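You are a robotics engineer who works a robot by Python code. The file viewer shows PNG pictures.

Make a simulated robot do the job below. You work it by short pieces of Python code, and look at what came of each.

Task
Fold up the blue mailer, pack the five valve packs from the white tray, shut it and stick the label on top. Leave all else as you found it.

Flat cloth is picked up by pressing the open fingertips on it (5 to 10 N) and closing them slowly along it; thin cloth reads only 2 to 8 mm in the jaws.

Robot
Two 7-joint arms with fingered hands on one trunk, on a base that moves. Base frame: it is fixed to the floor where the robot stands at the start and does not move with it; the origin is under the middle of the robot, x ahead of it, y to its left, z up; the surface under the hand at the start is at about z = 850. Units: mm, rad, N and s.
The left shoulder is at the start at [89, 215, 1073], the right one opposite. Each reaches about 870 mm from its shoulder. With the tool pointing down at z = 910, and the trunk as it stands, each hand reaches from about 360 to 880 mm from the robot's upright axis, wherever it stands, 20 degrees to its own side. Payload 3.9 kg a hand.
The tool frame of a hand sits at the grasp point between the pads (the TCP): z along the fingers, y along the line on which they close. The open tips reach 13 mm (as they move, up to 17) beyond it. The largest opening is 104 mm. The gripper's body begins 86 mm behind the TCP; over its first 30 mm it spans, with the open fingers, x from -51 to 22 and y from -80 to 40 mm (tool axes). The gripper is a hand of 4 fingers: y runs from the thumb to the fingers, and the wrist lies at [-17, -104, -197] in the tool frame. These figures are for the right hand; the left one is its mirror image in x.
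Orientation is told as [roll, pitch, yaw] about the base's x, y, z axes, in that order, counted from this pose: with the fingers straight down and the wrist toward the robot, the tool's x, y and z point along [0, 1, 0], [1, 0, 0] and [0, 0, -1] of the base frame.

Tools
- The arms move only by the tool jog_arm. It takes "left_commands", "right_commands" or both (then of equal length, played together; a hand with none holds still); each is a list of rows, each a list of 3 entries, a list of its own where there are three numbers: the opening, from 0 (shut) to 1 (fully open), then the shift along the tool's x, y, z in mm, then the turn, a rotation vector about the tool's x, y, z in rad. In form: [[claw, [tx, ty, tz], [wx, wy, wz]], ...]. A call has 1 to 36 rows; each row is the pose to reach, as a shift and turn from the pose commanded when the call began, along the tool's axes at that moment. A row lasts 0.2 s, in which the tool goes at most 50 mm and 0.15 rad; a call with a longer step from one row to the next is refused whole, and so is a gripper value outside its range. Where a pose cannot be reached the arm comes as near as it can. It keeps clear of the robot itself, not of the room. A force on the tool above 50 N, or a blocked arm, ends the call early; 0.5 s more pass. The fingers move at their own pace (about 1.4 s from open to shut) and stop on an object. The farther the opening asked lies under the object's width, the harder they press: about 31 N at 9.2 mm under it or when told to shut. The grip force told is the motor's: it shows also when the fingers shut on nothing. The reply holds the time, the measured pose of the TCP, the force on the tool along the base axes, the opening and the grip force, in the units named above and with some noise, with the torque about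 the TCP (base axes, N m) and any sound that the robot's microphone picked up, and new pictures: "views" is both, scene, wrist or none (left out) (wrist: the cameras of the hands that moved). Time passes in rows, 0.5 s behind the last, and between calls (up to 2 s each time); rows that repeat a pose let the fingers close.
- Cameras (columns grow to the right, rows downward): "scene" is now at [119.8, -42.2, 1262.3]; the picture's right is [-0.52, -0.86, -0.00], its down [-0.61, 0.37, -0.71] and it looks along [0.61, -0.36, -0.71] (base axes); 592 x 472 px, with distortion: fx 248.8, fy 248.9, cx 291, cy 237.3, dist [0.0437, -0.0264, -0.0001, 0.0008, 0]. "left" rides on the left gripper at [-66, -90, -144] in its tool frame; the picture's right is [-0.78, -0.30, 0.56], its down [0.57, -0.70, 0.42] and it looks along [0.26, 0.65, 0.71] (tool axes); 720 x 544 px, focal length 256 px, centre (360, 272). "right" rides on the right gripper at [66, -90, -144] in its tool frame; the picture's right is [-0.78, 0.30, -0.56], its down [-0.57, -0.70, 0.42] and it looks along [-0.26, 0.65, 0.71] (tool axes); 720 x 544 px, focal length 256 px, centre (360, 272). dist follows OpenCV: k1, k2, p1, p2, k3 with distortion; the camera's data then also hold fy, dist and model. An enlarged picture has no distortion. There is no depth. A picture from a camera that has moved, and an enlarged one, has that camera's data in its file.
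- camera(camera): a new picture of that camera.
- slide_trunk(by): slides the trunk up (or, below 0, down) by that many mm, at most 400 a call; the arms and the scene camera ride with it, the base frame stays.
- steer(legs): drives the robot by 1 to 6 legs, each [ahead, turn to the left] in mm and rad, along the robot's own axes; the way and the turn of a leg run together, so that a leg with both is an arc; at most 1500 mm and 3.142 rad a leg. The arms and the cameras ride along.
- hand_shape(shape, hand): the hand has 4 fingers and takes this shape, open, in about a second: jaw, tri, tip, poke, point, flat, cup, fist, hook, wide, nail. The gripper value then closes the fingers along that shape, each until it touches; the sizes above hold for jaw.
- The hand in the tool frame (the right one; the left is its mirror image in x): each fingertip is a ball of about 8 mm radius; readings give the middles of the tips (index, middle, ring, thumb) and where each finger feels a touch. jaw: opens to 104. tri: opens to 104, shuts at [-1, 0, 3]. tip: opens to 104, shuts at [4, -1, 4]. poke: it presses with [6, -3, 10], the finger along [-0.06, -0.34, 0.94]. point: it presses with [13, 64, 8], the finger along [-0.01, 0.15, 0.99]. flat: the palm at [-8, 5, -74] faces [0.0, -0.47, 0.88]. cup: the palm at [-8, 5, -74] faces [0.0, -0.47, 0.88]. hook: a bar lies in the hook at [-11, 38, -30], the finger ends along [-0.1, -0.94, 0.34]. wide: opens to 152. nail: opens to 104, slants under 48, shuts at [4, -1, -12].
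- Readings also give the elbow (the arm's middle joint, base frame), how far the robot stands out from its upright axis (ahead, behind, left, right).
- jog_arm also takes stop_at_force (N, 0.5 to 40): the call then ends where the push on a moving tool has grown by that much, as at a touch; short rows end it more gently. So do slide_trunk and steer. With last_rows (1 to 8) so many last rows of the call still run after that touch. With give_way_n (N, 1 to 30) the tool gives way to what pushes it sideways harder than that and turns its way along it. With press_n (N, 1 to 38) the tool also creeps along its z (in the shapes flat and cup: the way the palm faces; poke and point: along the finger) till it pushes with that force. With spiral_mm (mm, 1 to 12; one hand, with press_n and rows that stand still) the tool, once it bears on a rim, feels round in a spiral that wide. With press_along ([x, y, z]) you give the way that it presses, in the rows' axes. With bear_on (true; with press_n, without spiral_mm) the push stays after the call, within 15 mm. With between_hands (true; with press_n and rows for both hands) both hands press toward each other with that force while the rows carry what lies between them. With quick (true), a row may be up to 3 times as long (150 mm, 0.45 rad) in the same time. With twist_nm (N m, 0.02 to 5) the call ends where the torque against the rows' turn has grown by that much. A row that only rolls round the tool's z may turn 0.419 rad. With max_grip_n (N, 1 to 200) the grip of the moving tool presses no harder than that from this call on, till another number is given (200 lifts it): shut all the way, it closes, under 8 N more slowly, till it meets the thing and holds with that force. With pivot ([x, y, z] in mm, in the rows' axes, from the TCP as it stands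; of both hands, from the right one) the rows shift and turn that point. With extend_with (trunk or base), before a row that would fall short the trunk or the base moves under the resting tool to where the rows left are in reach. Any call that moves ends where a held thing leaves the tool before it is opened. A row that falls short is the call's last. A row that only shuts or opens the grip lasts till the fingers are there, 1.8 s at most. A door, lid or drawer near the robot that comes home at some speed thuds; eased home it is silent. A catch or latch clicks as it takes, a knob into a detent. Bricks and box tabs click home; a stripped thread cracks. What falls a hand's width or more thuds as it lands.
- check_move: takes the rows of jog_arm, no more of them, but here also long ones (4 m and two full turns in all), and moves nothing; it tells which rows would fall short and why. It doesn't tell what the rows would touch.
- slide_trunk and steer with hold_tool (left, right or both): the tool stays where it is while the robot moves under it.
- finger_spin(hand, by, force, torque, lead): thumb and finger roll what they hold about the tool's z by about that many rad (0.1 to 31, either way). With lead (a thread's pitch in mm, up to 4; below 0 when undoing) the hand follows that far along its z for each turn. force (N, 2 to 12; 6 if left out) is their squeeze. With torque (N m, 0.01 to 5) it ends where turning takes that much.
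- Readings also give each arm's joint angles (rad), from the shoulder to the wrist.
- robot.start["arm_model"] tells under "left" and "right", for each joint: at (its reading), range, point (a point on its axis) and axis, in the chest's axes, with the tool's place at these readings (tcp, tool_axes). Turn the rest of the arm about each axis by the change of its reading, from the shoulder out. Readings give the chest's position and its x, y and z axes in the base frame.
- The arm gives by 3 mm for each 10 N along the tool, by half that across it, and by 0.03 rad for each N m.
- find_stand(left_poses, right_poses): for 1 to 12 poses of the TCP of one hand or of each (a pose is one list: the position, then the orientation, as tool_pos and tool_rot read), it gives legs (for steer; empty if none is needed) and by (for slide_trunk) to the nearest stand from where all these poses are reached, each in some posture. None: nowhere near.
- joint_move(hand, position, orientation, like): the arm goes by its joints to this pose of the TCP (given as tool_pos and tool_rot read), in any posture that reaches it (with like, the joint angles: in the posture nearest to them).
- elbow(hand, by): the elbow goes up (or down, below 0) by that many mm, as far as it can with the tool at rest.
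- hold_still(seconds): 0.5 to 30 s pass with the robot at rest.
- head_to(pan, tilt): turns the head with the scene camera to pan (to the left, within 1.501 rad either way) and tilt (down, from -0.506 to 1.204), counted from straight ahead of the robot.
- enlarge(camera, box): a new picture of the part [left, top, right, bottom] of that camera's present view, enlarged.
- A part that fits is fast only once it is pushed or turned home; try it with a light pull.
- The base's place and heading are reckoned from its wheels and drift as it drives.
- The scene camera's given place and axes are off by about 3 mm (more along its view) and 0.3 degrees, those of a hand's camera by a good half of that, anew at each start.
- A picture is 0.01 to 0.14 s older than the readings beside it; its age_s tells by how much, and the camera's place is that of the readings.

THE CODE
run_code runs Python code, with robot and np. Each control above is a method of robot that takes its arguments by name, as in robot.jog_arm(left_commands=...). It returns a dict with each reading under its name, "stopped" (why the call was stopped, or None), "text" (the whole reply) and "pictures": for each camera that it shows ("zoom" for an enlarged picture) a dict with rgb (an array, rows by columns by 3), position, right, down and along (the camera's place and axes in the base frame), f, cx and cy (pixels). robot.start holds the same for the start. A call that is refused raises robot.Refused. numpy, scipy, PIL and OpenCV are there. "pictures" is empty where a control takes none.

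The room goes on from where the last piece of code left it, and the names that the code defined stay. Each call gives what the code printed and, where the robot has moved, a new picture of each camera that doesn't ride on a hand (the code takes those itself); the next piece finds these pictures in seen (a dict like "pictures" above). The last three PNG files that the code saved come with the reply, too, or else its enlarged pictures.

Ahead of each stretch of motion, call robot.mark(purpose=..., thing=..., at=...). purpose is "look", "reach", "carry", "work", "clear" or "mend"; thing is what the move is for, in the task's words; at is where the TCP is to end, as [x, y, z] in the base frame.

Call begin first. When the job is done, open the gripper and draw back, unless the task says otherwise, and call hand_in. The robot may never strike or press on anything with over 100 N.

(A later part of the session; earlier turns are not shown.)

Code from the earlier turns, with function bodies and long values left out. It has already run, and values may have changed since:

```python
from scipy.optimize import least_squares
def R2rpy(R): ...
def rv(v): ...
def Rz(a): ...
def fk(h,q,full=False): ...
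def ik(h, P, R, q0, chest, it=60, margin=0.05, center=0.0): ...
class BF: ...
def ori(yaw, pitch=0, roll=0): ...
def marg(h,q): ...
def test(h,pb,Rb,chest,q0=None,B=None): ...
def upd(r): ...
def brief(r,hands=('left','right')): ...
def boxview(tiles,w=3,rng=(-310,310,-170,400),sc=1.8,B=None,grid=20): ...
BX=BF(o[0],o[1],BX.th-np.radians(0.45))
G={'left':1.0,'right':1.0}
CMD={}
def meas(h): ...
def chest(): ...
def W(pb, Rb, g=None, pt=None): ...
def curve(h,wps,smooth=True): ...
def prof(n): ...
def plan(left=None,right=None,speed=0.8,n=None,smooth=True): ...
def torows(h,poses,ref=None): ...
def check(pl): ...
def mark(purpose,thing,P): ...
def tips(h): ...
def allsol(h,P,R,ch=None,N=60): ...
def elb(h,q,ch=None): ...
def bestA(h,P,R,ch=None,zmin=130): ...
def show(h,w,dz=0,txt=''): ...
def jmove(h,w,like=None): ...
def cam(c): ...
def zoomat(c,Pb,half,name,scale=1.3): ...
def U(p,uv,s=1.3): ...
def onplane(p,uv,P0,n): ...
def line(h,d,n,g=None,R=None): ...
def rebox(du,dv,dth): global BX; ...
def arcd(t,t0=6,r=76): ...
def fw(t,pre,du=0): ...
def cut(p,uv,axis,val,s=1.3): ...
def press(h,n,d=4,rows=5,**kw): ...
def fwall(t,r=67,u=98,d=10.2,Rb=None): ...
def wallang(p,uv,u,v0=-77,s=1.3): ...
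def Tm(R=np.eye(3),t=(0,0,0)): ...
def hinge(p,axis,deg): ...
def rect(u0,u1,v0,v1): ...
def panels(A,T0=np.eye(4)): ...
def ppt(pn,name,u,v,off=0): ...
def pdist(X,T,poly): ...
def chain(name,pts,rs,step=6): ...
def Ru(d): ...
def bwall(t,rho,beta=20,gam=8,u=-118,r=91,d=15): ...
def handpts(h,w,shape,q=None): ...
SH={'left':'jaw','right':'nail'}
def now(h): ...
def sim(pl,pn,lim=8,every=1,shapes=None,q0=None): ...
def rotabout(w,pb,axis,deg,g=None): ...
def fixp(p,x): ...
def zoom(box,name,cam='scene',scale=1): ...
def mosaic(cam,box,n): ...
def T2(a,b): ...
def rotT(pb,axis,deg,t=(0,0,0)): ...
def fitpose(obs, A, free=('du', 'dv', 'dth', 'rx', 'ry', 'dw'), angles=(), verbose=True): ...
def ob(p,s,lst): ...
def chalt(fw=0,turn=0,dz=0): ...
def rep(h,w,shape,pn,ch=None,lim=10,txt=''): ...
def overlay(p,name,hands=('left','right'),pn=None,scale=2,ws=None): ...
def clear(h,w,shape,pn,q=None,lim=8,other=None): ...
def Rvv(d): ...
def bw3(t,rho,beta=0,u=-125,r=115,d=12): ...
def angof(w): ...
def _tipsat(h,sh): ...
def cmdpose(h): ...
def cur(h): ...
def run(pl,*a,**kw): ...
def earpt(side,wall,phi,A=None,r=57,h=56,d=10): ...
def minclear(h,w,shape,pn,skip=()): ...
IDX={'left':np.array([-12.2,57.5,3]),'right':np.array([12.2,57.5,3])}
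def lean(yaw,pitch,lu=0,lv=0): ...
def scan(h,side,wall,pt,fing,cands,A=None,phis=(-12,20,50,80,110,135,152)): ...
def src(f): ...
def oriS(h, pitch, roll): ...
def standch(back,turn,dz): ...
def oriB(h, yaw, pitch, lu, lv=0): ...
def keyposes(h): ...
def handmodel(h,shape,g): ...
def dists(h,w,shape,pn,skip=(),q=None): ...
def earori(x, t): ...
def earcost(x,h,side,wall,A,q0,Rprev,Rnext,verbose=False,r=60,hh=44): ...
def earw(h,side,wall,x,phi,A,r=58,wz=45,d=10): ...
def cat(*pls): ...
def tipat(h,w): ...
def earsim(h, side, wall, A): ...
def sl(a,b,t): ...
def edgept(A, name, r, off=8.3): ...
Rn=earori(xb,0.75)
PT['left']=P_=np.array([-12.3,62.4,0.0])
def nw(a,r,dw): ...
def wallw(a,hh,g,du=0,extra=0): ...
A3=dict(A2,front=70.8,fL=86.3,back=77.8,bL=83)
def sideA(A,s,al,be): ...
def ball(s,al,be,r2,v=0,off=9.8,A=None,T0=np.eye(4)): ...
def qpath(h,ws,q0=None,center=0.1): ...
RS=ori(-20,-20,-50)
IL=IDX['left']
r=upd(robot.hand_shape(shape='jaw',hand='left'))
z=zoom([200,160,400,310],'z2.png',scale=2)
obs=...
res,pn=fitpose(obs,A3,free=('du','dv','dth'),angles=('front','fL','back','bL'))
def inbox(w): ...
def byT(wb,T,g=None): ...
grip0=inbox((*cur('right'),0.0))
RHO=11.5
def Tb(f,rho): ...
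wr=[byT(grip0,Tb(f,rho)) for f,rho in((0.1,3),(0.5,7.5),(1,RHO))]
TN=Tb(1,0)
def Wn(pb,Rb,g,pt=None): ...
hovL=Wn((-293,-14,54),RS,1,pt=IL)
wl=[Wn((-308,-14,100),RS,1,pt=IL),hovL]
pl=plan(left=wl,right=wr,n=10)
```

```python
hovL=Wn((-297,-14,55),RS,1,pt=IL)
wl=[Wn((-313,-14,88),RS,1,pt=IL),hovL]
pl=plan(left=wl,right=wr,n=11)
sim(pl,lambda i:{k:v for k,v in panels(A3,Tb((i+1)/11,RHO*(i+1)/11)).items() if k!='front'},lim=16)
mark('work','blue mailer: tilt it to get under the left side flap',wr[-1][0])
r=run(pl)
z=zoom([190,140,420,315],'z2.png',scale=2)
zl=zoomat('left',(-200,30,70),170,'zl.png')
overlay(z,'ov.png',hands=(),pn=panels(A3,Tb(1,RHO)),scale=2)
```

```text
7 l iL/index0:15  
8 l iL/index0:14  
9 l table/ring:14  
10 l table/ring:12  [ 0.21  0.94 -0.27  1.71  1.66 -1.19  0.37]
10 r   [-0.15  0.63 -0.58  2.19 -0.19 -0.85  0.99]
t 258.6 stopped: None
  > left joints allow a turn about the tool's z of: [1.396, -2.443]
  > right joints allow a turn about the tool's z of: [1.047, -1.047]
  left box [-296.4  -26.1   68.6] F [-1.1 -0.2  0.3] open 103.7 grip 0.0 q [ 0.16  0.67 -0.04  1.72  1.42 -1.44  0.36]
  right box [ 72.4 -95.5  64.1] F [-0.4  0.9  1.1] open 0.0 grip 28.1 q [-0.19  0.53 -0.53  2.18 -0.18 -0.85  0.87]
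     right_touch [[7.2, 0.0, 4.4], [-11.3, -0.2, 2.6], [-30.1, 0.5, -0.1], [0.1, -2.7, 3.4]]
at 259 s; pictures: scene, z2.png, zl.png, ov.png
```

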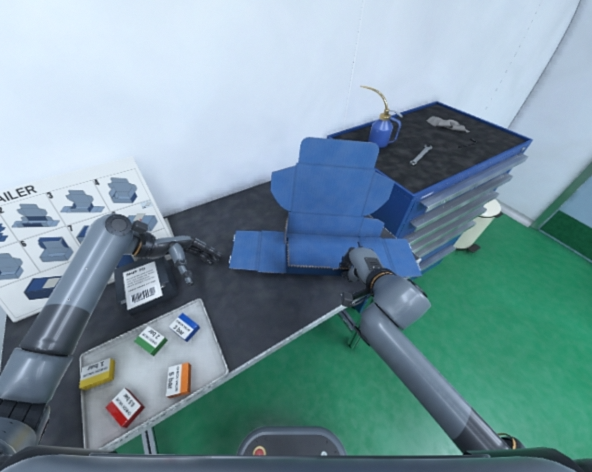

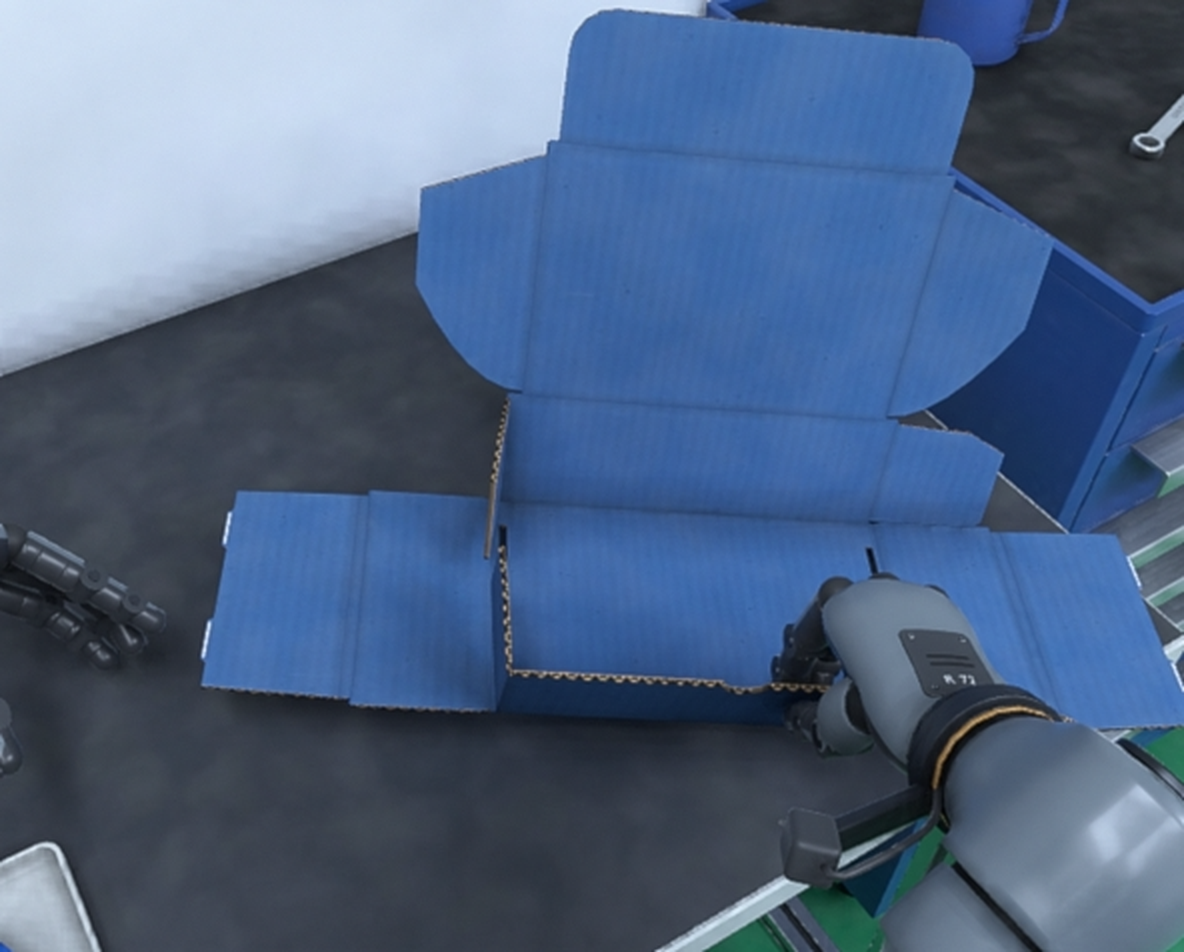

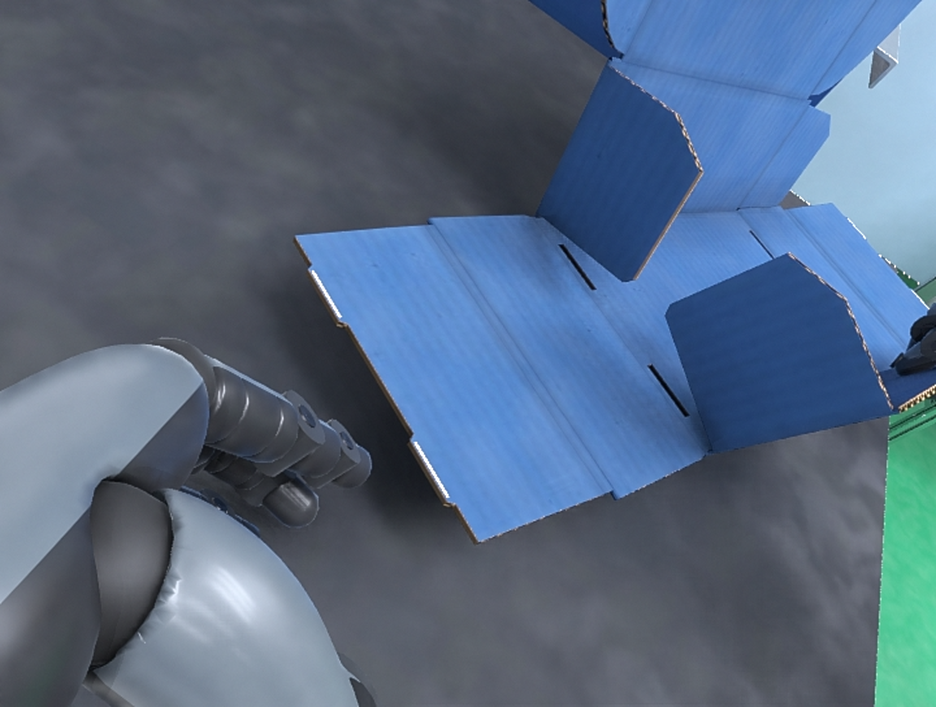

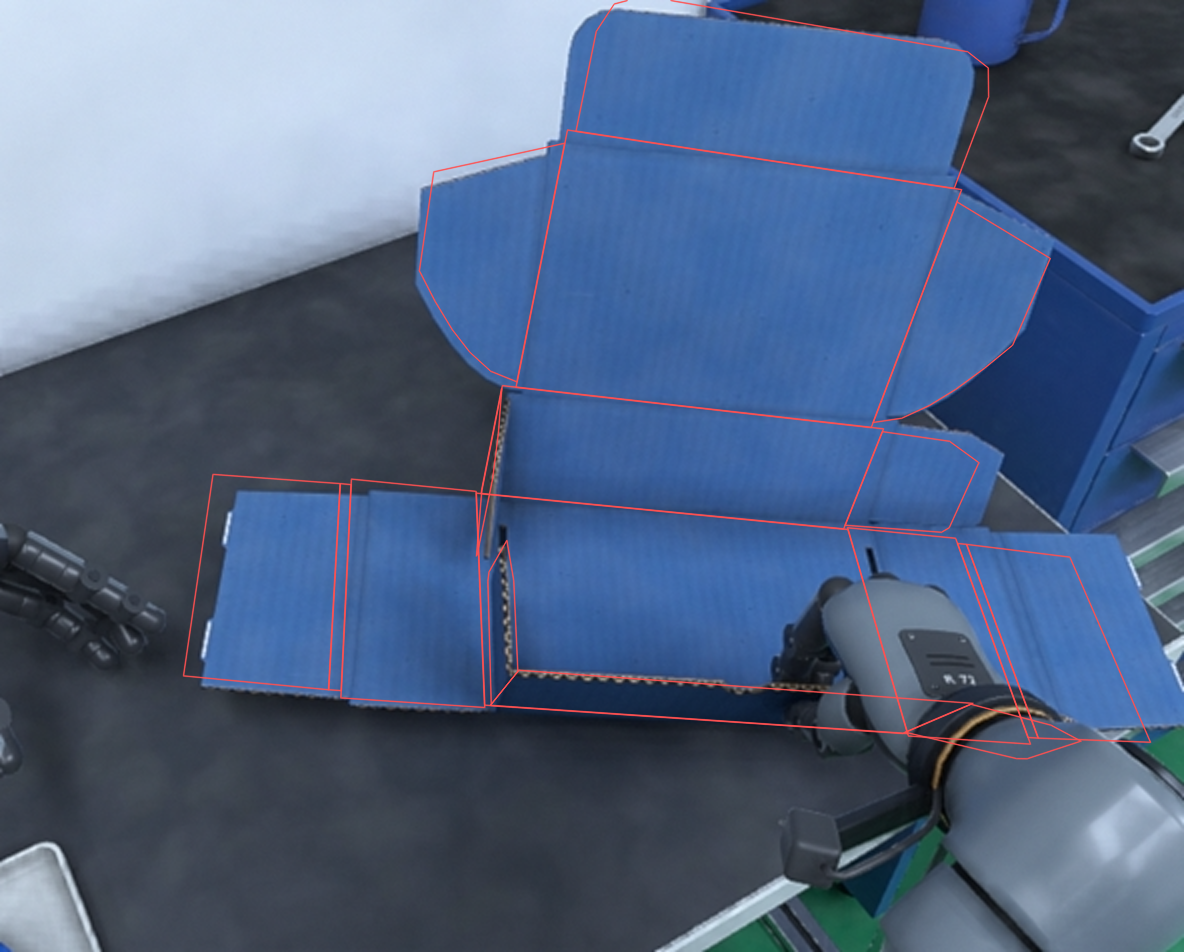

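```python
obs=ob(z,2,[((201,686),'iL',(-278,-71.5),1.5),((237,491),'iL',(-278,71.5),1.5),((350,705),'oL',(-197.5,-78.5),1.5),((370,491),'oL',(-197.5,78.5),1.5),((503,526),'base',(-115,57),1.5),((870,548),'base',(115,57),1.5),((511,673),'front',(-118.5,-153),0),((722,683),'front',(-10.5,-153),0),((502,546),'fL',(-191,-135),0),((899,420),'back',(118.5,153),0),((549,141),'lid',(-110.5,304),0),((953,175),'lid',(110.5,304),0),((1115,535),'iR',(278,71.5),1.5)])
obs+=ob(zl,1.3,[((295,235),'iL',(-278,71.5),1.5),((479,539),'iL',(-278,-71.5),1.5),((430,218),'oL',(-197.5,78.5),1.5),((616,495),'oL',(-197.5,-78.5),1.5),((562,245),'base',(-115,57),1.5),((594,289),'base',(-115,25),1.5),((651,366),'base',(-115,-25),1.5),((686,415),'base',(-115,-57),1.5),((791,254),'fL',(-191,-135),0),((846,298),'fL',(-165,-148.5),0),((701,171),'bL',(-191,135),0),((677,114),'bL',(-165,148.5),0)])
res,pn=fitpose(obs,A3,angles=('front','fL','back','bL','oL','oR'))
for nm,u,v in[('iL',-278,-71),('iL',-278,-14),('iL',-278,71),('base',121,77),('base',121,-77),('base',-121,77),('iR',278,71),('iR',278,-71)]: print(nm,u,v,np.round(ppt(pn,nm,u,v,-1.5),1))
print(np.round(tips('left')))
```

```text
{'du': 46.83, 'dv': -0.36, 'dth': -9.47, 'rx': -0.3, 'ry': 5.99, 'dw': 20.11, 'front': 70.75, 'fL': 86.47, 'back': 75.3, 'bL': 83.62, 'oL': 0.18, 'oR': 3.2} res [-0.1 -0.7  0.1 -0.5  0.5 -1.   0.5 -0.4  0.5 -0.8 -0.5 -0.8 -0.5 -0.9
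  2.3 -0.4  0.1  0.4 -0.4  0.4  0.4 -0.9  0.4 -0.6  0.9  0.5 -1.3 -0.4
 -0.7  1.4 -0.7 -0.   1.3  1.6 -1.2 -0.  -0.4  0.8 -0.9  0.1  0.7  1.4
 -0.7 -0.2  1.2  1.2  0.   1.1 -0.1 -0.4]
iL -278 -71 [-237.5  -24.8   50. ]
iL -278 -14 [-228.1   31.4   49.7]
iL -278 71 [-214.2  115.2   49.3]
base 121 77 [178.2  55.8   7.1]
base 121 -77 [152.9 -96.1   7.9]
base -121 77 [-59.2  95.4  32.3]
iR 278 71 [331.9  24.   -0.6]
iR 278 -71 [ 3.086e+02 -1.160e+02  2.000e-01]
[[-261.   21.   55.]
 [-276.   22.   38.]
 [-295.   26.   22.]
 [-320.  -77.   88.]]
at 259 s; pictures: none, as the robot has not moved
```

```python
Tnow=pn['base'][0].copy()
# new box frame at the place where the blank will lie
Told=rotT((0,0,0),(0,0,1),res['dth'],(46,-0.2,0));rebox(46,-0.2,res['dth']);Tnow=np.linalg.inv(Told)@Tnow
A3.update(front=70.8,fL=86.5,back=75.3,bL=83.6)
hb=inbox((*cur('right'),0.0));Ti=np.linalg.inv(Tnow);grip1=(Ti[:3,:3]@hb[0]+Ti[:3,3],Ti[:3,:3]@hb[1],0.0)
print(np.round(grip1[0],1),np.round(grip1[1],2))
def touchw(h,s,al,be,r2,v,Rb,g=1,T0=np.eye(4),A=None,gap=0):
    pn=panels(sideA(A or A3,s,al,be),T0);T,poly=pn['i'+s];n=-T[:3,2]
    nm,p,r=handmodel(h,'jaw',g);X=ball(s,al,be,r2,v,A=A,T0=T0);k=np.array([x[:5]!='thumb' for x in nm])
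    for it in range(8):
        w=W(X,Rb,g,pt=p[0]);Xb=BX.inv(w[0]+p@w[1].T);d=(pdist(Xb,T,poly)-r)[k].min();X=X-n*(d-gap)
    return w
Tup=rotT((277,0,0),(0,1,0),2.9)@Tnow
print(np.round(ppt(panels(A3,Tup),'iL',-278,0,-1.5),1))
R9=oriB('left',75,30,12,-10)
wA=touchw('left','L',0,0,60,-14,RS,T0=Tup,gap=1.5);print('under',np.round(BX.inv(wA[0]+wA[1]@IL),1),clear('left',wA,'jaw',panels(A3,Tup),lim=15))
for al in(27,35,45,60,75,90):
    w=touchw('left','L',al,0,60,-14,sl(RS,R9,max(0,(al-27)/63)));print(al,np.round(BX.inv(w[0]+w[1]@IL),1),clear('left',w,'jaw',panels(sideA(A3,'L',al,0)),lim=15))
```

```text
BX [ 493.75796759 -374.16102377  850.        ] -27.769999999999996
[ 33.9 -91.6  46.3] [[-0.99 -0.02 -0.11]
 [-0.05  0.94  0.33]
 [ 0.1   0.33 -0.94]]
[-2.724e+02  1.000e-01  7.700e+01]
under [-262.8  -15.8   52. ] iL/index1:1 iL/index0:4 table/ring:9 iL/index2:9
27 [-256.2  -15.8   52.8] iL/index0:-0 iL/index1:-0 table/ring:10
35 [-247.   -15.8   72.1] iL/index0:-0 iL/index1:-0
45 [-231.5  -15.8   93.9] iL/index0:-0 iL/index1:1
60 [-202.4  -15.6  119.4] iL/index0:0 iL/index1:3
75 [-169.1  -15.1  135.5] iL/index0:-0 iL/index1:8 iL/middle0:10
90 [-132.7  -14.4  142.6] iL/index0:0 iL/middle0:6 iL/ring:12 iL/index1:13
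at 259 s; pictures: none, as the robot has not moved
```

```python
Tup=rotT((277,0,0),(0,1,0),3.2)@Tnow
def Tmix(Ta,Tb_,f):
    return Tm(sl(Ta[:3,:3],Tb_[:3,:3],f),Ta[:3,3]*(1-f)+Tb_[:3,3]*f)
def Rside(al): return sl(RS,R9,float(np.clip((al-27)/63,0,1)))
def lerpw(a,b,f): return (a[0]*(1-f)+b[0]*f,sl(a[1],b[1],f),a[2]*(1-f)+b[2]*f)
L0=(*cur('left'),1);wA=touchw('left','L',0,0,57,-14,RS,T0=Tup,gap=1.5)
Ls=[];Rs=[];PNs=[]
for fl,fr in[(0.04,0.15),(0.12,0.45),(0.27,0.8),(0.48,1),(0.7,1),(0.9,1),(1,1)]:
    T=Tmix(Tnow,Tup,fr);Ls.append(lerpw(L0,wA,fl));Rs.append(byT(grip1,T));PNs.append(panels(A3,T))
for f,al in[(0.1,4),(0.3,10),(0.55,17.5),(0.8,25),(0.95,31),(1,35)]:
    T=Tmix(Tup,np.eye(4),f);Ls.append(touchw('left','L',al,0,57,-14,Rside(al+28*(1-f)),T0=T));w=byT(grip1,T);Rs.append((w[0]-[0,0,2.5*f**4],w[1],0));PNs.append(panels(sideA(A3,'L',al,0),T))
for a,al in[(74,39),(79,43),(84,46.5),(88.5,49),(91,50)]:
    w=byT(grip1,rotT((0,-77,1.5),(-1,0,0),a-70.8));Rs.append((w[0]-[0,0,2.5],w[1],0));Ls.append(touchw('left','L',al,0,57,-14,Rside(al)));PNs.append(panels(sideA(dict(A3,front=a),'L',al,0)))
pl={'left':Ls,'right':Rs}
print([np.round(BX.inv(w[0]+w[1]@IL)).tolist() for w in Ls]);print([np.round(BX.inv(w[0])).tolist() for w in Rs])
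sim(pl,lambda i:{k:v for k,v in PNs[i].items() if k!='front'},lim=8,every=2);check(pl)
```

```text
[[-305.0, -28.0, 55.0], [-301.0, -27.0, 55.0], [-294.0, -25.0, 54.0], [-284.0, -22.0, 54.0], [-274.0, -20.0, 53.0], [-265.0, -17.0, 52.0], [-260.0, -16.0, 52.0], [-260.0, -16.0, 58.0], [-260.0, -16.0, 59.0], [-258.0, -16.0, 60.0], [-254.0, -16.0, 61.0], [-249.0, -16.0, 64.0], [-245.0, -16.0, 70.0], [-240.0, -16.0, 79.0], [-233.0, -16.0, 87.0], [-227.0, -16.0, 94.0], [-222.0, -16.0, 99.0], [-221.0, -16.0, 101.0]]
[[40.0, -91.0, 65.0], [41.0, -91.0, 69.0], [43.0, -91.0, 74.0], [43.0, -91.0, 76.0], [43.0, -91.0, 76.0], [43.0, -91.0, 76.0], [43.0, -91.0, 76.0], [42.0, -91.0, 73.0], [41.0, -91.0, 67.0], [38.0, -92.0, 60.0], [36.0, -92.0, 51.0], [34.0, -92.0, 46.0], [34.0, -92.0, 44.0], [34.0, -89.0, 45.0], [34.0, -85.0, 45.0], [34.0, -81.0, 46.0], [34.0, -77.0, 46.0], [34.0, -75.0, 46.0]]
6 l iL/index1:1 iL/index0:6 iL/index2:7  
8 l iL/index1:-0 iL/index0:2  
10 l iL/index0:0 iL/index1:0  
12 l iL/index0:-0 iL/index1:-0  
14 l iL/index0:-0 iL/index1:-0  
16 l iL/index0:-0 iL/index1:-0  
17 l iL/index0:-0 iL/index1:-0  [ 0.21  0.8  -0.26  1.82  1.59 -1.03 -0.11]
17 r   [ 0.17  0.66 -0.64  2.09  0.23 -1.27  0.9 ]
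rows [18, 18]
every row is in reach
left fingertips at the last pose, as now bent (base frame): [[582.0, -172.0, 951.0], [599.0, -167.0, 937.0], [618.0, -158.0, 925.0], [534.0, -66.0, 927.0]]
right fingertips at the last pose, as now bent (base frame): [[419.0, -365.0, 893.0], [412.0, -381.0, 892.0], [402.0, -398.0, 893.0], [404.0, -365.0, 893.0]]
at 259 s; pictures: scene
```

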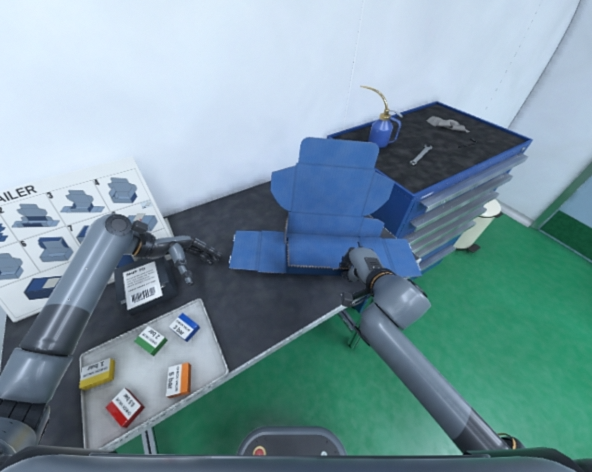

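```python
mark('work','left side wall of the blue mailer',Ls[-1][0])
r=run(pl,hold=1)
z=zoom([200,150,420,315],'z2.png',scale=2)
zl=zoomat('left',(-150,0,60),170,'zl.png')
A4=sideA(dict(A3,front=91),'L',50,0)
overlay(z,'ov.png',hands=(),pn=panels(A4),scale=2)
```

```text
t 262.6 stopped: None
  > left joints allow a turn about the tool's z of: [2.618, -3.491]
  > right joints allow a turn about the tool's z of: [1.222, -4.014]
  left box [-260.4  -58.4   87.7] F [-0.9 -0.2 -0.2] open 103.7 grip 0.0 q [ 0.16  0.56 -0.09  1.82  1.4  -1.23 -0.12]
     left_touch [[-17.1, 64.3, 8.3], None, None, None]
  right box [ 35.  -75.1  49.8] F [-1.5  0.2  8.8] open 0.0 grip 28.1 q [ 0.1   0.49 -0.53  2.08  0.16 -1.32  0.74]
     right_touch [[6.8, 0.6, 3.9], [-10.6, 0.2, 2.6], [-29.8, 0.6, -0.1], [0.1, -2.1, 3.4]]
at 263 s; pictures: scene, z2.png, zl.png, ov.png
```

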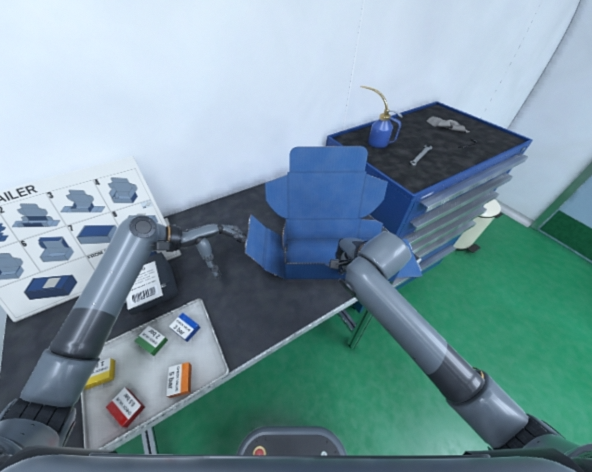

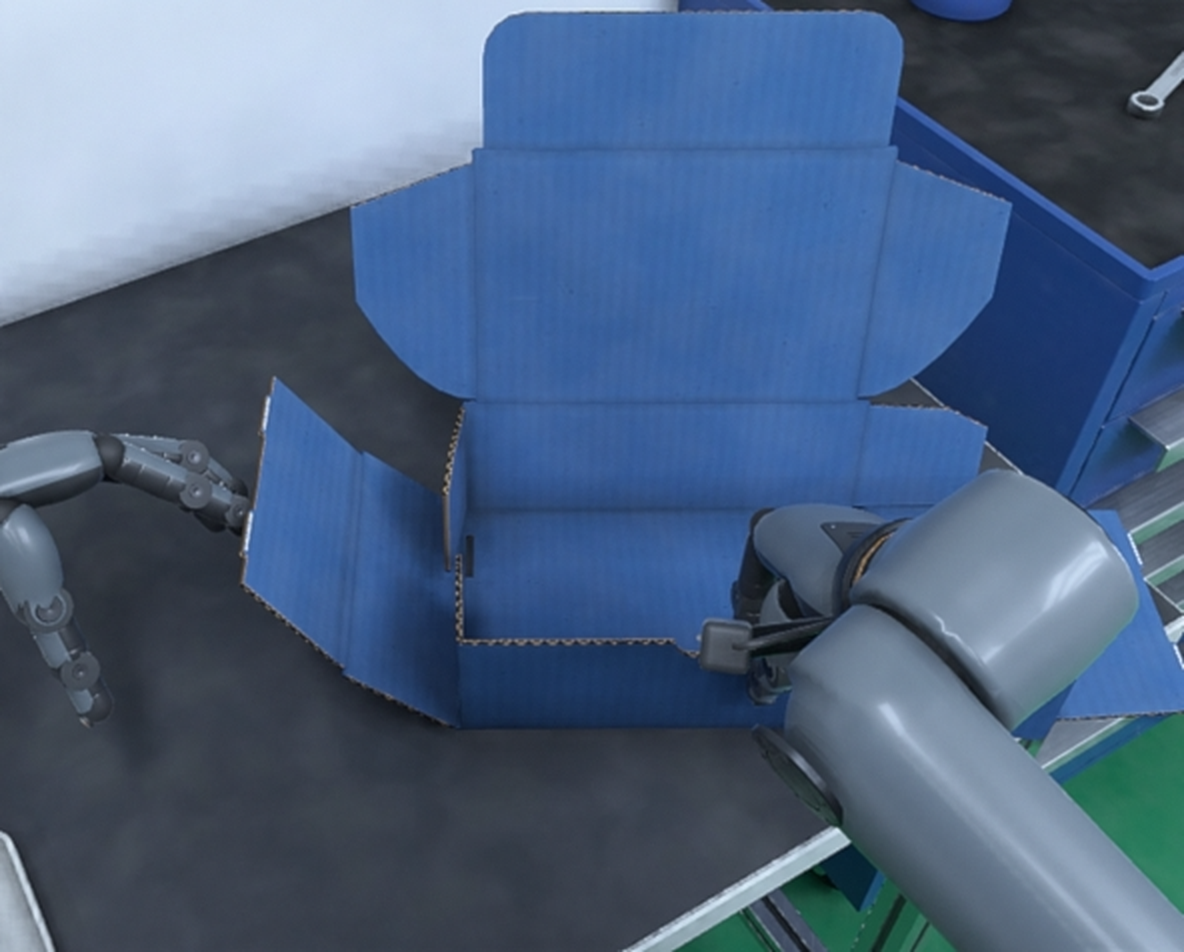

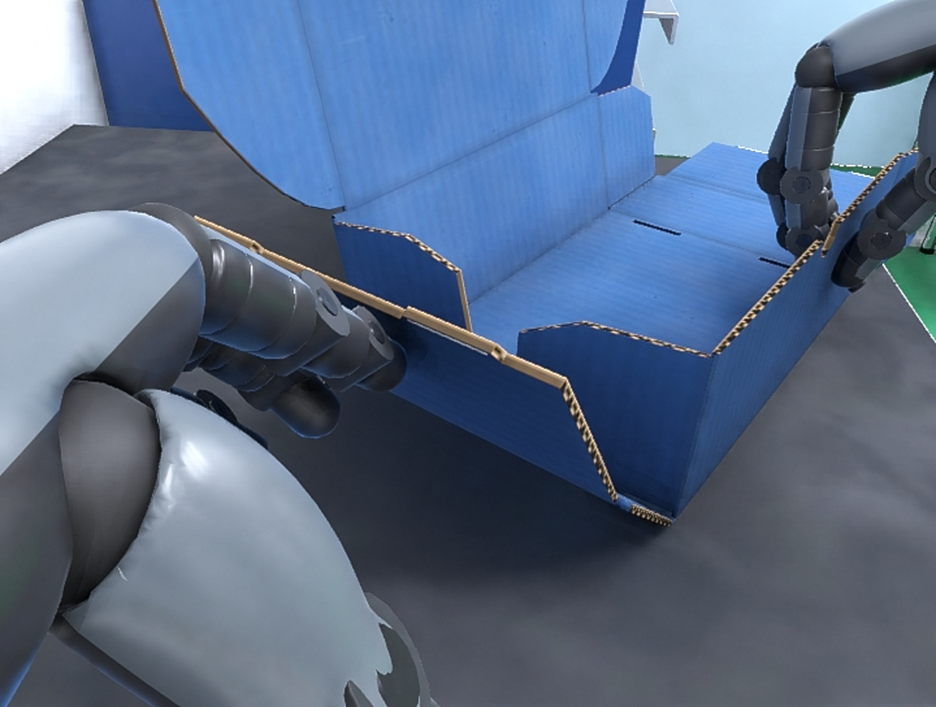

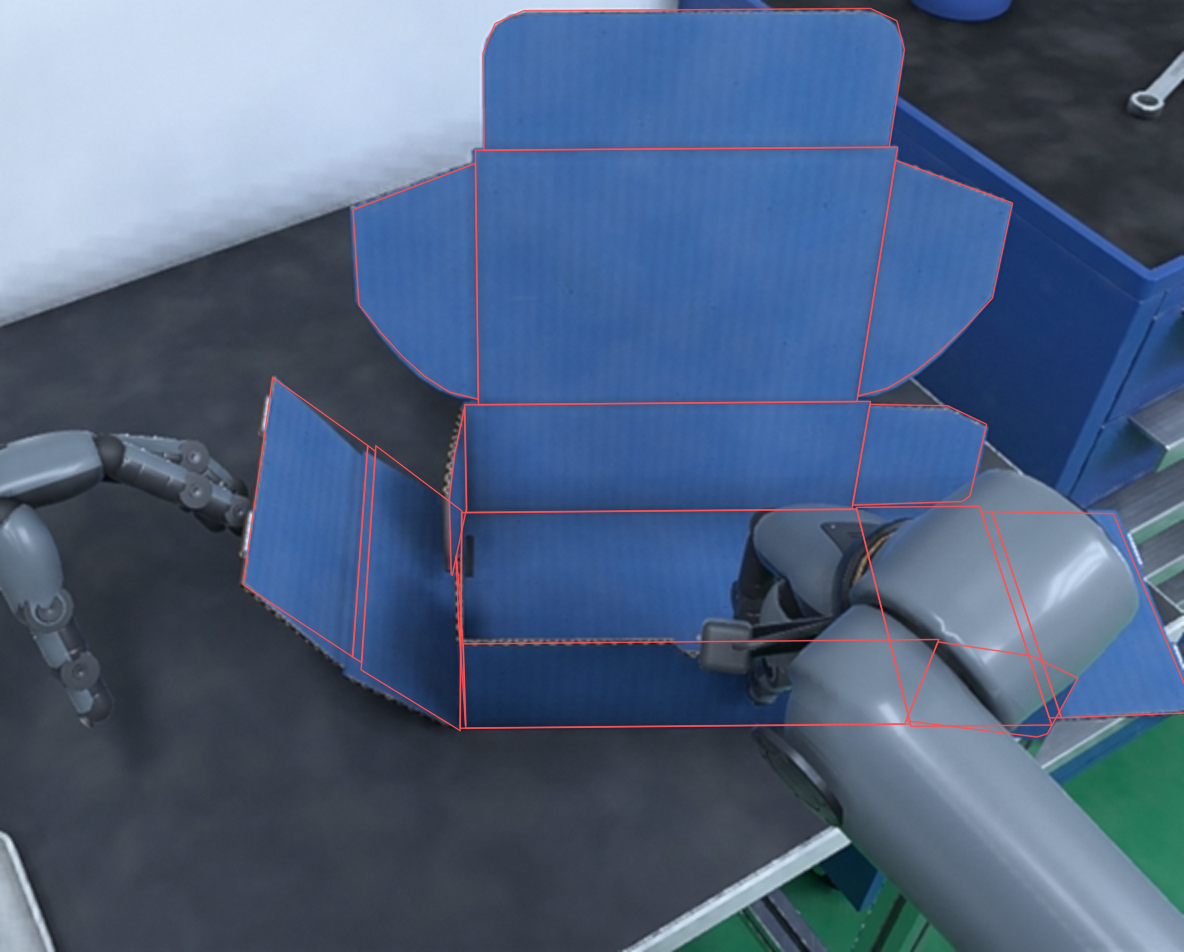

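```python
obs=ob(z,2,[((244,586),'iL',(-278,-71.5),0),((275,377),'iL',(-278,71.5),0),((345,673),'oL',(-197.5,-78.5),0),((366,452),'oL',(-197.5,78.5),0),((469,536),'base',(-115,57),1.5),((469,576),'base',(-115,25),1.5),((460,641),'front',(-118.5,-153),0),((673,640),'front',(-10.5,-153),0),((870,403),'back',(118.5,153),0),((473,149),'lid',(-110.5,304),0),((896,146),'lid',(110.5,304),0),((1115,511),'iR',(278,71.5),1.5),((448,570),'bL',(-191,84),0),((458,556),'fL',(-191,-135),0)])
obs+=ob(zl,1.3,[((565,382),'iL',(-278,-71.5),0),((459,270),'bL',(-191,135),0),((411,237),'bL',(-165,148.5),0),((521,331),'fL',(-191,-135),0),((583,323),'fL',(-165,-148.5),0),((714,354),'front',(-118.5,-153),0),((635,222),'base',(115,57),1.5),((681,234),'base',(115,25),1.5)])
res,pn=fitpose(obs,dict(A4,sL=8),free=('du','dv','dth'),angles=('front','fL','back','bL','oL','iL'))
def jawtips(h,g):
    b=4*g*(1-g);m=np.array([-1,1,1]) if h=='left' else np.ones(3)
    return np.array([7+5*g,8+50.5*g,3.7-0.7*g+3.5*b])*m,np.array([0,-9-51*g,3-2*g+3.5*b])*m
def rollw(h,s,al,be,r2,wT,lv=-10,v=-14,sq=0,A=None):
    sg=1 if s=='R' else -1;pn=panels(sideA(A or A3,s,al,be))
    F=ball(s,al,be,r2,v,A=A);T=ppt(pn,'o'+s,sg*(121.5+wT-1.5),0,-10.2)
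    def f(x):
        R=oriB(h,90,x[0],0,0)@rv([0,np.radians(lv)*sg*-1*-1,0]);a,b=jawtips(h,x[1]);d=R@(b-a)
        return [d[0]-(T-F)[0],d[2]-(T-F)[2]]
    x=least_squares(f,[30,0.5]).x;R=oriB(h,90,x[0],0,0)@rv([0,np.radians(lv)*sg*-1*-1,0]);g=float(np.clip(x[1],0,1))
    w=W(F,R,g,pt=jawtips(h,g)[0]);return (w[0],w[1],float(np.clip(g-sq/103,0,1)))
for be,r2,wT in[(60,53,48),(75,52,45),(90,50,43),(120,46,40),(150,43,39),(175,42,38)]:
    w=rollw('left','L',90,be,r2,wT);Rb=BX.M.T@w[1];print(be,np.round(BX.inv(w[0])),'z',np.round(Rb[:,2],2),'y',np.round(Rb[:,1],2),round(w[2],2),clear('left',w,'jaw',panels(sideA(dict(A3,front=91),'L',90,be)),lim=6))
```

```text
{'du': -1.04, 'dv': -1.42, 'dth': -0.31, 'front': 92.19, 'fL': 88.71, 'back': 74.72, 'bL': 83.77, 'oL': 44.07, 'iL': 4.95} res [-0.6 -1.1 -0.8 -0.3  0.9  1.4 -0.8 -0.1  0.6 -0.1  0.4  0.9 -0.4  0.3
  1.6  0.3 -0.6 -0.4  0.4 -0.1 -0.1  0.5 -0.8  2.3  0.5  1.7  0.3  0.
 -0.2 -0.8  0.2  0.8 -1.6 -1.4 -0.8  0.3  0.2 -0.6  0.  -0.8 -1.  -1.1
 -0.2  0.2]
60 [-109.   -5.   87.] z [ 0.8   0.17 -0.57] y [0.58 0.   0.81] 0.71 oL/thumb0:2 iL/index0:3 fL/thumb0:5
75 [-105.   -5.   80.] z [ 0.72  0.17 -0.68] y [0.69 0.   0.73] 0.68 oL/thumb0:1 iL/index0:3 fL/thumb0:4 iL/middle0:6
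90 [-103.   -5.   73.] z [ 0.62  0.17 -0.76] y [0.77 0.   0.63] 0.63 oL/thumb0:1 iL/index0:3 fL/thumb0:4 iL/middle0:6
120 [-104.   -6.   60.] z [ 0.43  0.17 -0.89] y [0.9  0.   0.44] 0.48 oL/thumb0:1 iL/index0:2 fL/thumb0:4 iL/middle0:4
150 [-109.   -7.   49.] z [ 0.22  0.17 -0.96] y [0.98 0.   0.22] 0.3 oL/thumb0:-0 iL/index0:1 iL/middle0:2 fL/thumb0:3 iL/ring:3
175 [-116.   -7.   43.] z [ 0.03  0.17 -0.98] y [1.   0.   0.03] 0.13 oL/thumb0:-1 iL/index0:0 iL/middle0:0 iL/ring:1 fL/thumb0:2
at 263 s; pictures: none, as the robot has not moved
```

```python
rebox(-1,-1.4,-0.3);A3.update(front=92,back=74.7,fL=88.7,bL=83.8)
w75=rollw('left','L',90,72,52,47);R75=BX.M.T@w75[1];Rc=BX.M.T@cur('left')[1]
cfg=[(57,14,57,0.16,1),(69,17,57,0.4,1),(80,23,57,0.63,0.96),(87,35,56,0.84,0.87),(90,52,54,0.97,0.76)]
wps=[touchw('left','L',al,be,r2,-14,sl(Rc,R75,f),g) for al,be,r2,f,g in cfg]+[w75,rollw('left','L',90,88,50,44)]
pl=plan(left=wps,speed=0.6)
print([np.round(BX.inv(w[0]+w[1]@jawtips('left',w[2])[0])).tolist() for w in pl['left']])
base={k:v for k,v in panels(A3).items() if k[1:]!='L' or k=='dL'}
sim(pl,base,lim=25,every=2);check(pl)
```

```text
BX [ 492.98513593 -372.62390595  850.        ] -28.069999999999997
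[[-215.0, -15.0, 105.0], [-206.0, -15.0, 113.0], [-195.0, -15.0, 121.0], [-185.0, -15.0, 126.0], [-175.0, -15.0, 131.0], [-166.0, -15.0, 134.0], [-155.0, -15.0, 137.0], [-144.0, -14.0, 139.0], [-133.0, -14.0, 140.0], [-122.0, -14.0, 140.0], [-111.0, -14.0, 138.0], [-100.0, -14.0, 134.0], [-88.0, -14.0, 128.0], [-73.0, -14.0, 111.0], [-69.0, -14.0, 98.0], [-68.0, -14.0, 95.0], [-67.0, -14.0, 94.0]]
16 l   [ 0.44  0.33 -0.27  1.45  1.67 -1.15 -1.37]
rows [17]
every row is in reach
left fingertips at the last pose, as now bent (base frame): [[503.0, -315.0, 958.0], [523.0, -326.0, 962.0], [546.0, -332.0, 968.0], [557.0, -239.0, 885.0]]
at 263 s; pictures: scene
```

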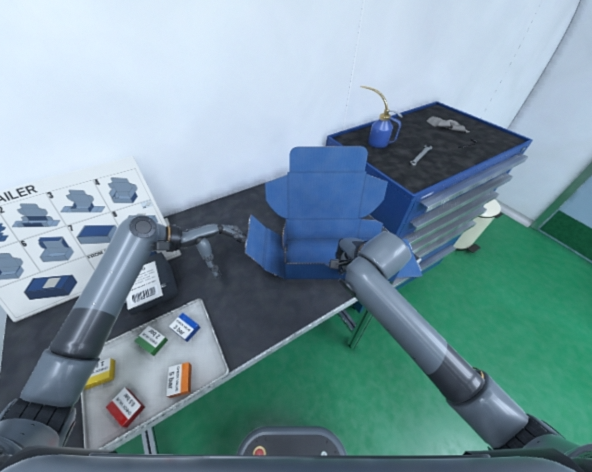

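```python
pl=plan(left=wps[:-1],speed=0.58)
mark('work','left side wall of the blue mailer',wps[-2][0])
r=run(pl,hold=2);print(r['left_fingertips'],np.round(tips('left')))
z=zoom([235,195,355,290],'z2.png',scale=2)
zl=zoomat('left',(-115,0,70),130,'zl.png')
zr=zoomat('right',(-115,10,70),120,'zr.png')
```

```text
t 266.6 stopped: None
  > left joints allow a turn about the tool's z of: [2.094, -1.396]
  left box [-105.6   -6.7   82.8] F [-0.2 -0.7  2.3] open 70.4 grip 0.0 q [ 0.4   0.23 -0.13  1.4   1.71 -1.24 -1.46]
     left_mean force [1.15, 1.67, 1.73]
     left_touch [[-13.9, 47.1, 10.5], [6.8, 43.1, 12.6], None, None]
  right box [ 36.4 -73.5  49.9] F [1.2 0.4 7. ] open 0.0 grip 27.4 q [ 0.1   0.49 -0.53  2.08  0.16 -1.32  0.74]
     right_mean force [-1.74, -2.26, 7.05]
     right_touch [[6.6, 0.9, 4.3], [-11.4, 0.8, 3.1], [-30.8, 0.1, -0.5], [0.3, -1.9, 3.1]]
[[-11.1, 47.0, 4.0], [10.8, 43.1, 4.2], [33.5, 42.5, 0.1], [0.3, -44.6, 2.6]] [[ -70.  -17.  114.]
 [ -75.    5.  113.]
 [ -81.   26.  118.]
 [-134.   -6.   48.]]
at 267 s; pictures: scene, z2.png, zl.png, zr.png
```

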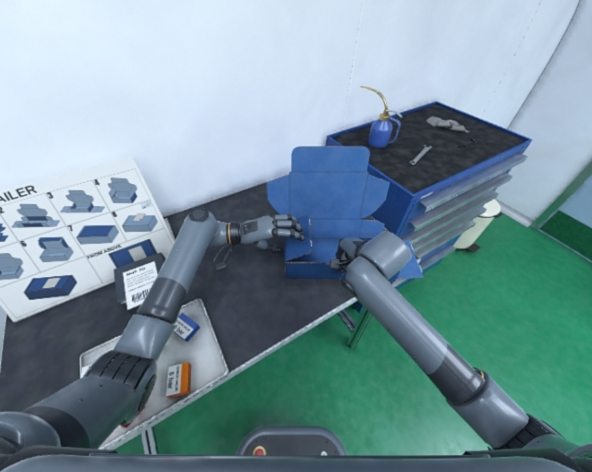

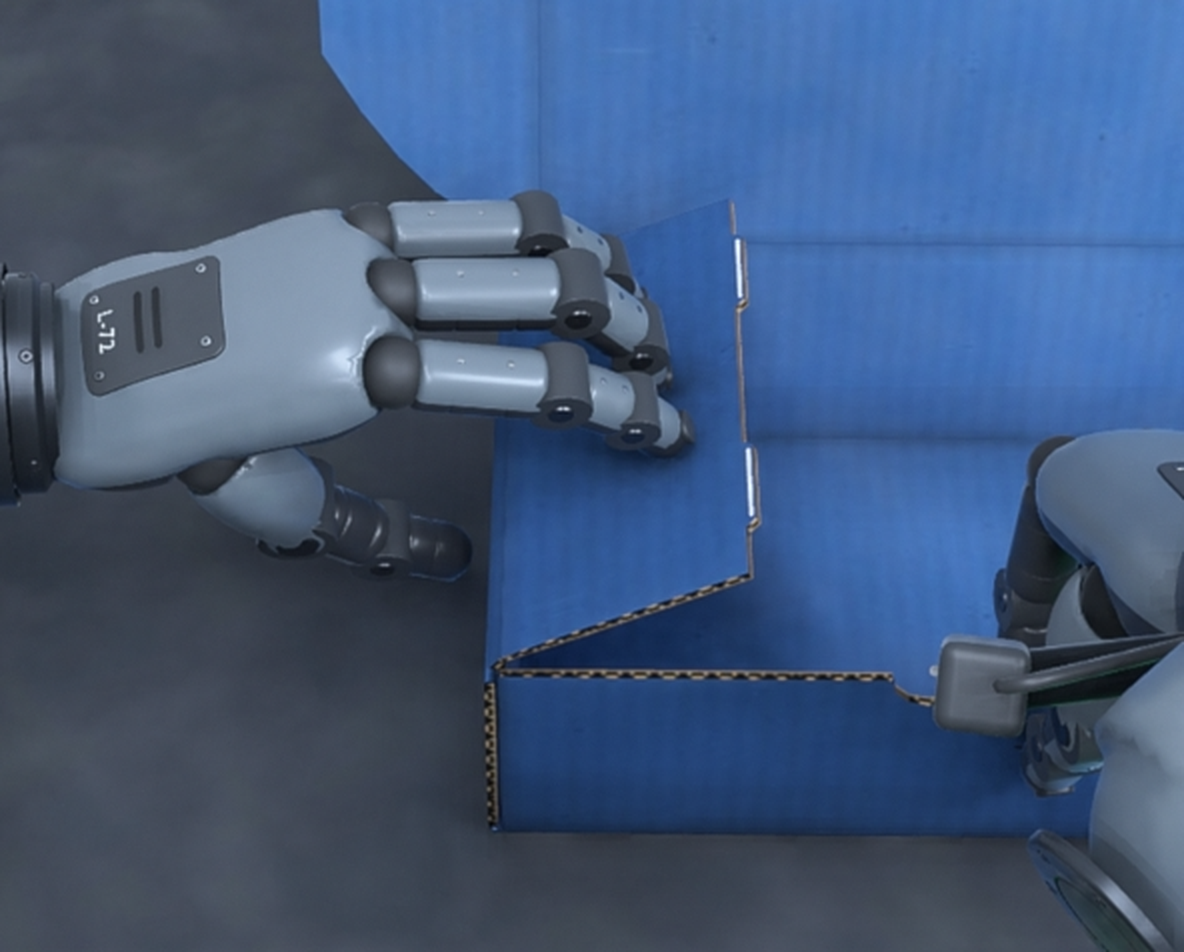

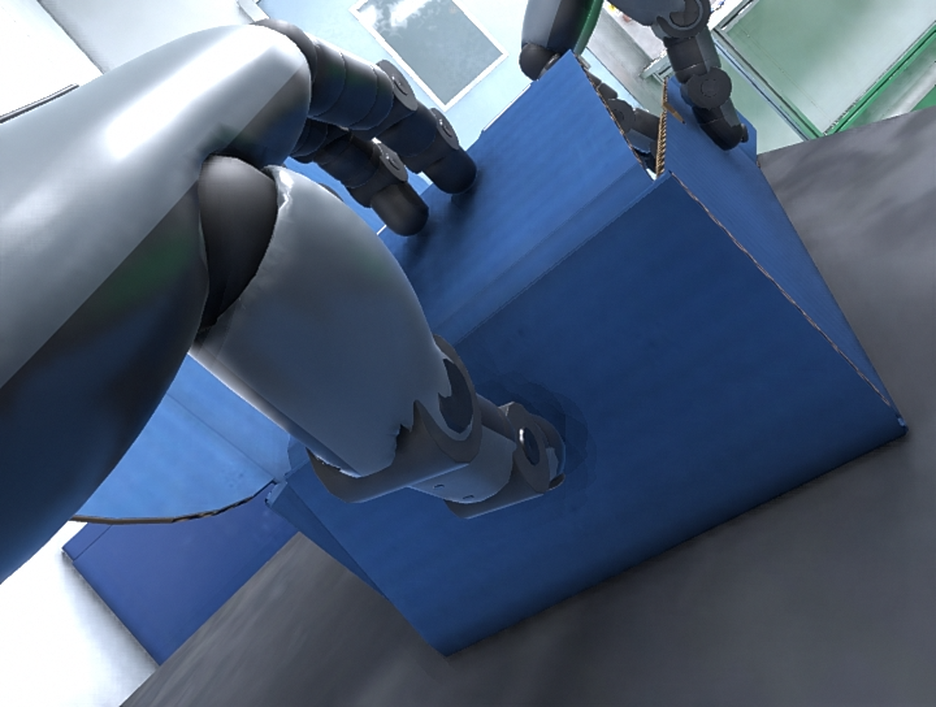

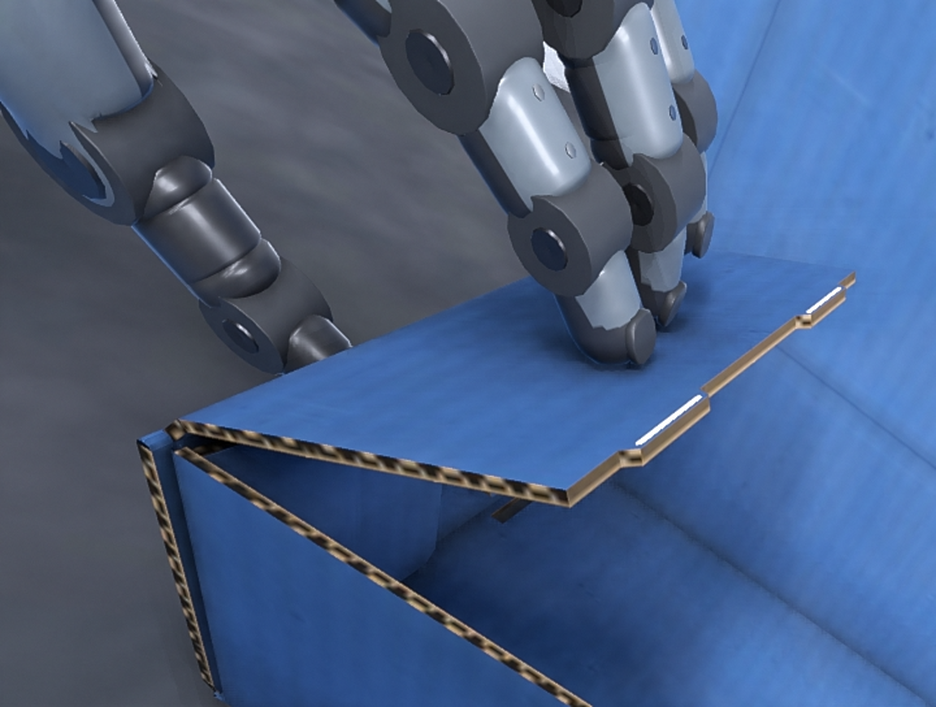

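```python
z1=zoom([200,135,420,305],'z2.png',scale=2)
obs=ob(z,2,[((751,577),'iL',(-278,-71.5),0),((732,200),'iL',(-278,71.5),0),((490,684),'oL',(-197.5,-78.5),0),((494,828),'oL',(-121.5,-78.5),0),((893,677),'front',(-10.5,-153),0)])
obs+=ob(zr,1.3,[((569,497),'iL',(-278,-71.5),0),((853,277),'iL',(-278,71.5),0),((143,443),'oL',(-197.5,-78.5),0),((178,453),'front',(-118.5,-153),0),((174,430),'iL',(-204,-74),0)])
res,pn=fitpose(obs,sideA(A3,'L',90,70),free=('du','dv','dth'),angles=('front','oL','sL','iL'))
overlay(z1,'ov.png',hands=(),pn=pn,scale=2)
```

```text
{'du': 3.69, 'dv': 1.19, 'dth': -1.19, 'front': 91.41, 'oL': 90.17, 'sL': 34.27, 'iL': 27.82} res [-0.3 -0.8 -0.  -0.3 -0.4 -0.7 -0.1  1.   0.3 -0.3 -1.7  0.4 -0.6  0.6
  0.2  1.3 -0.2 -0.1  1.3 -0.3]
at 267 s; pictures: z2.png, ov.png
```

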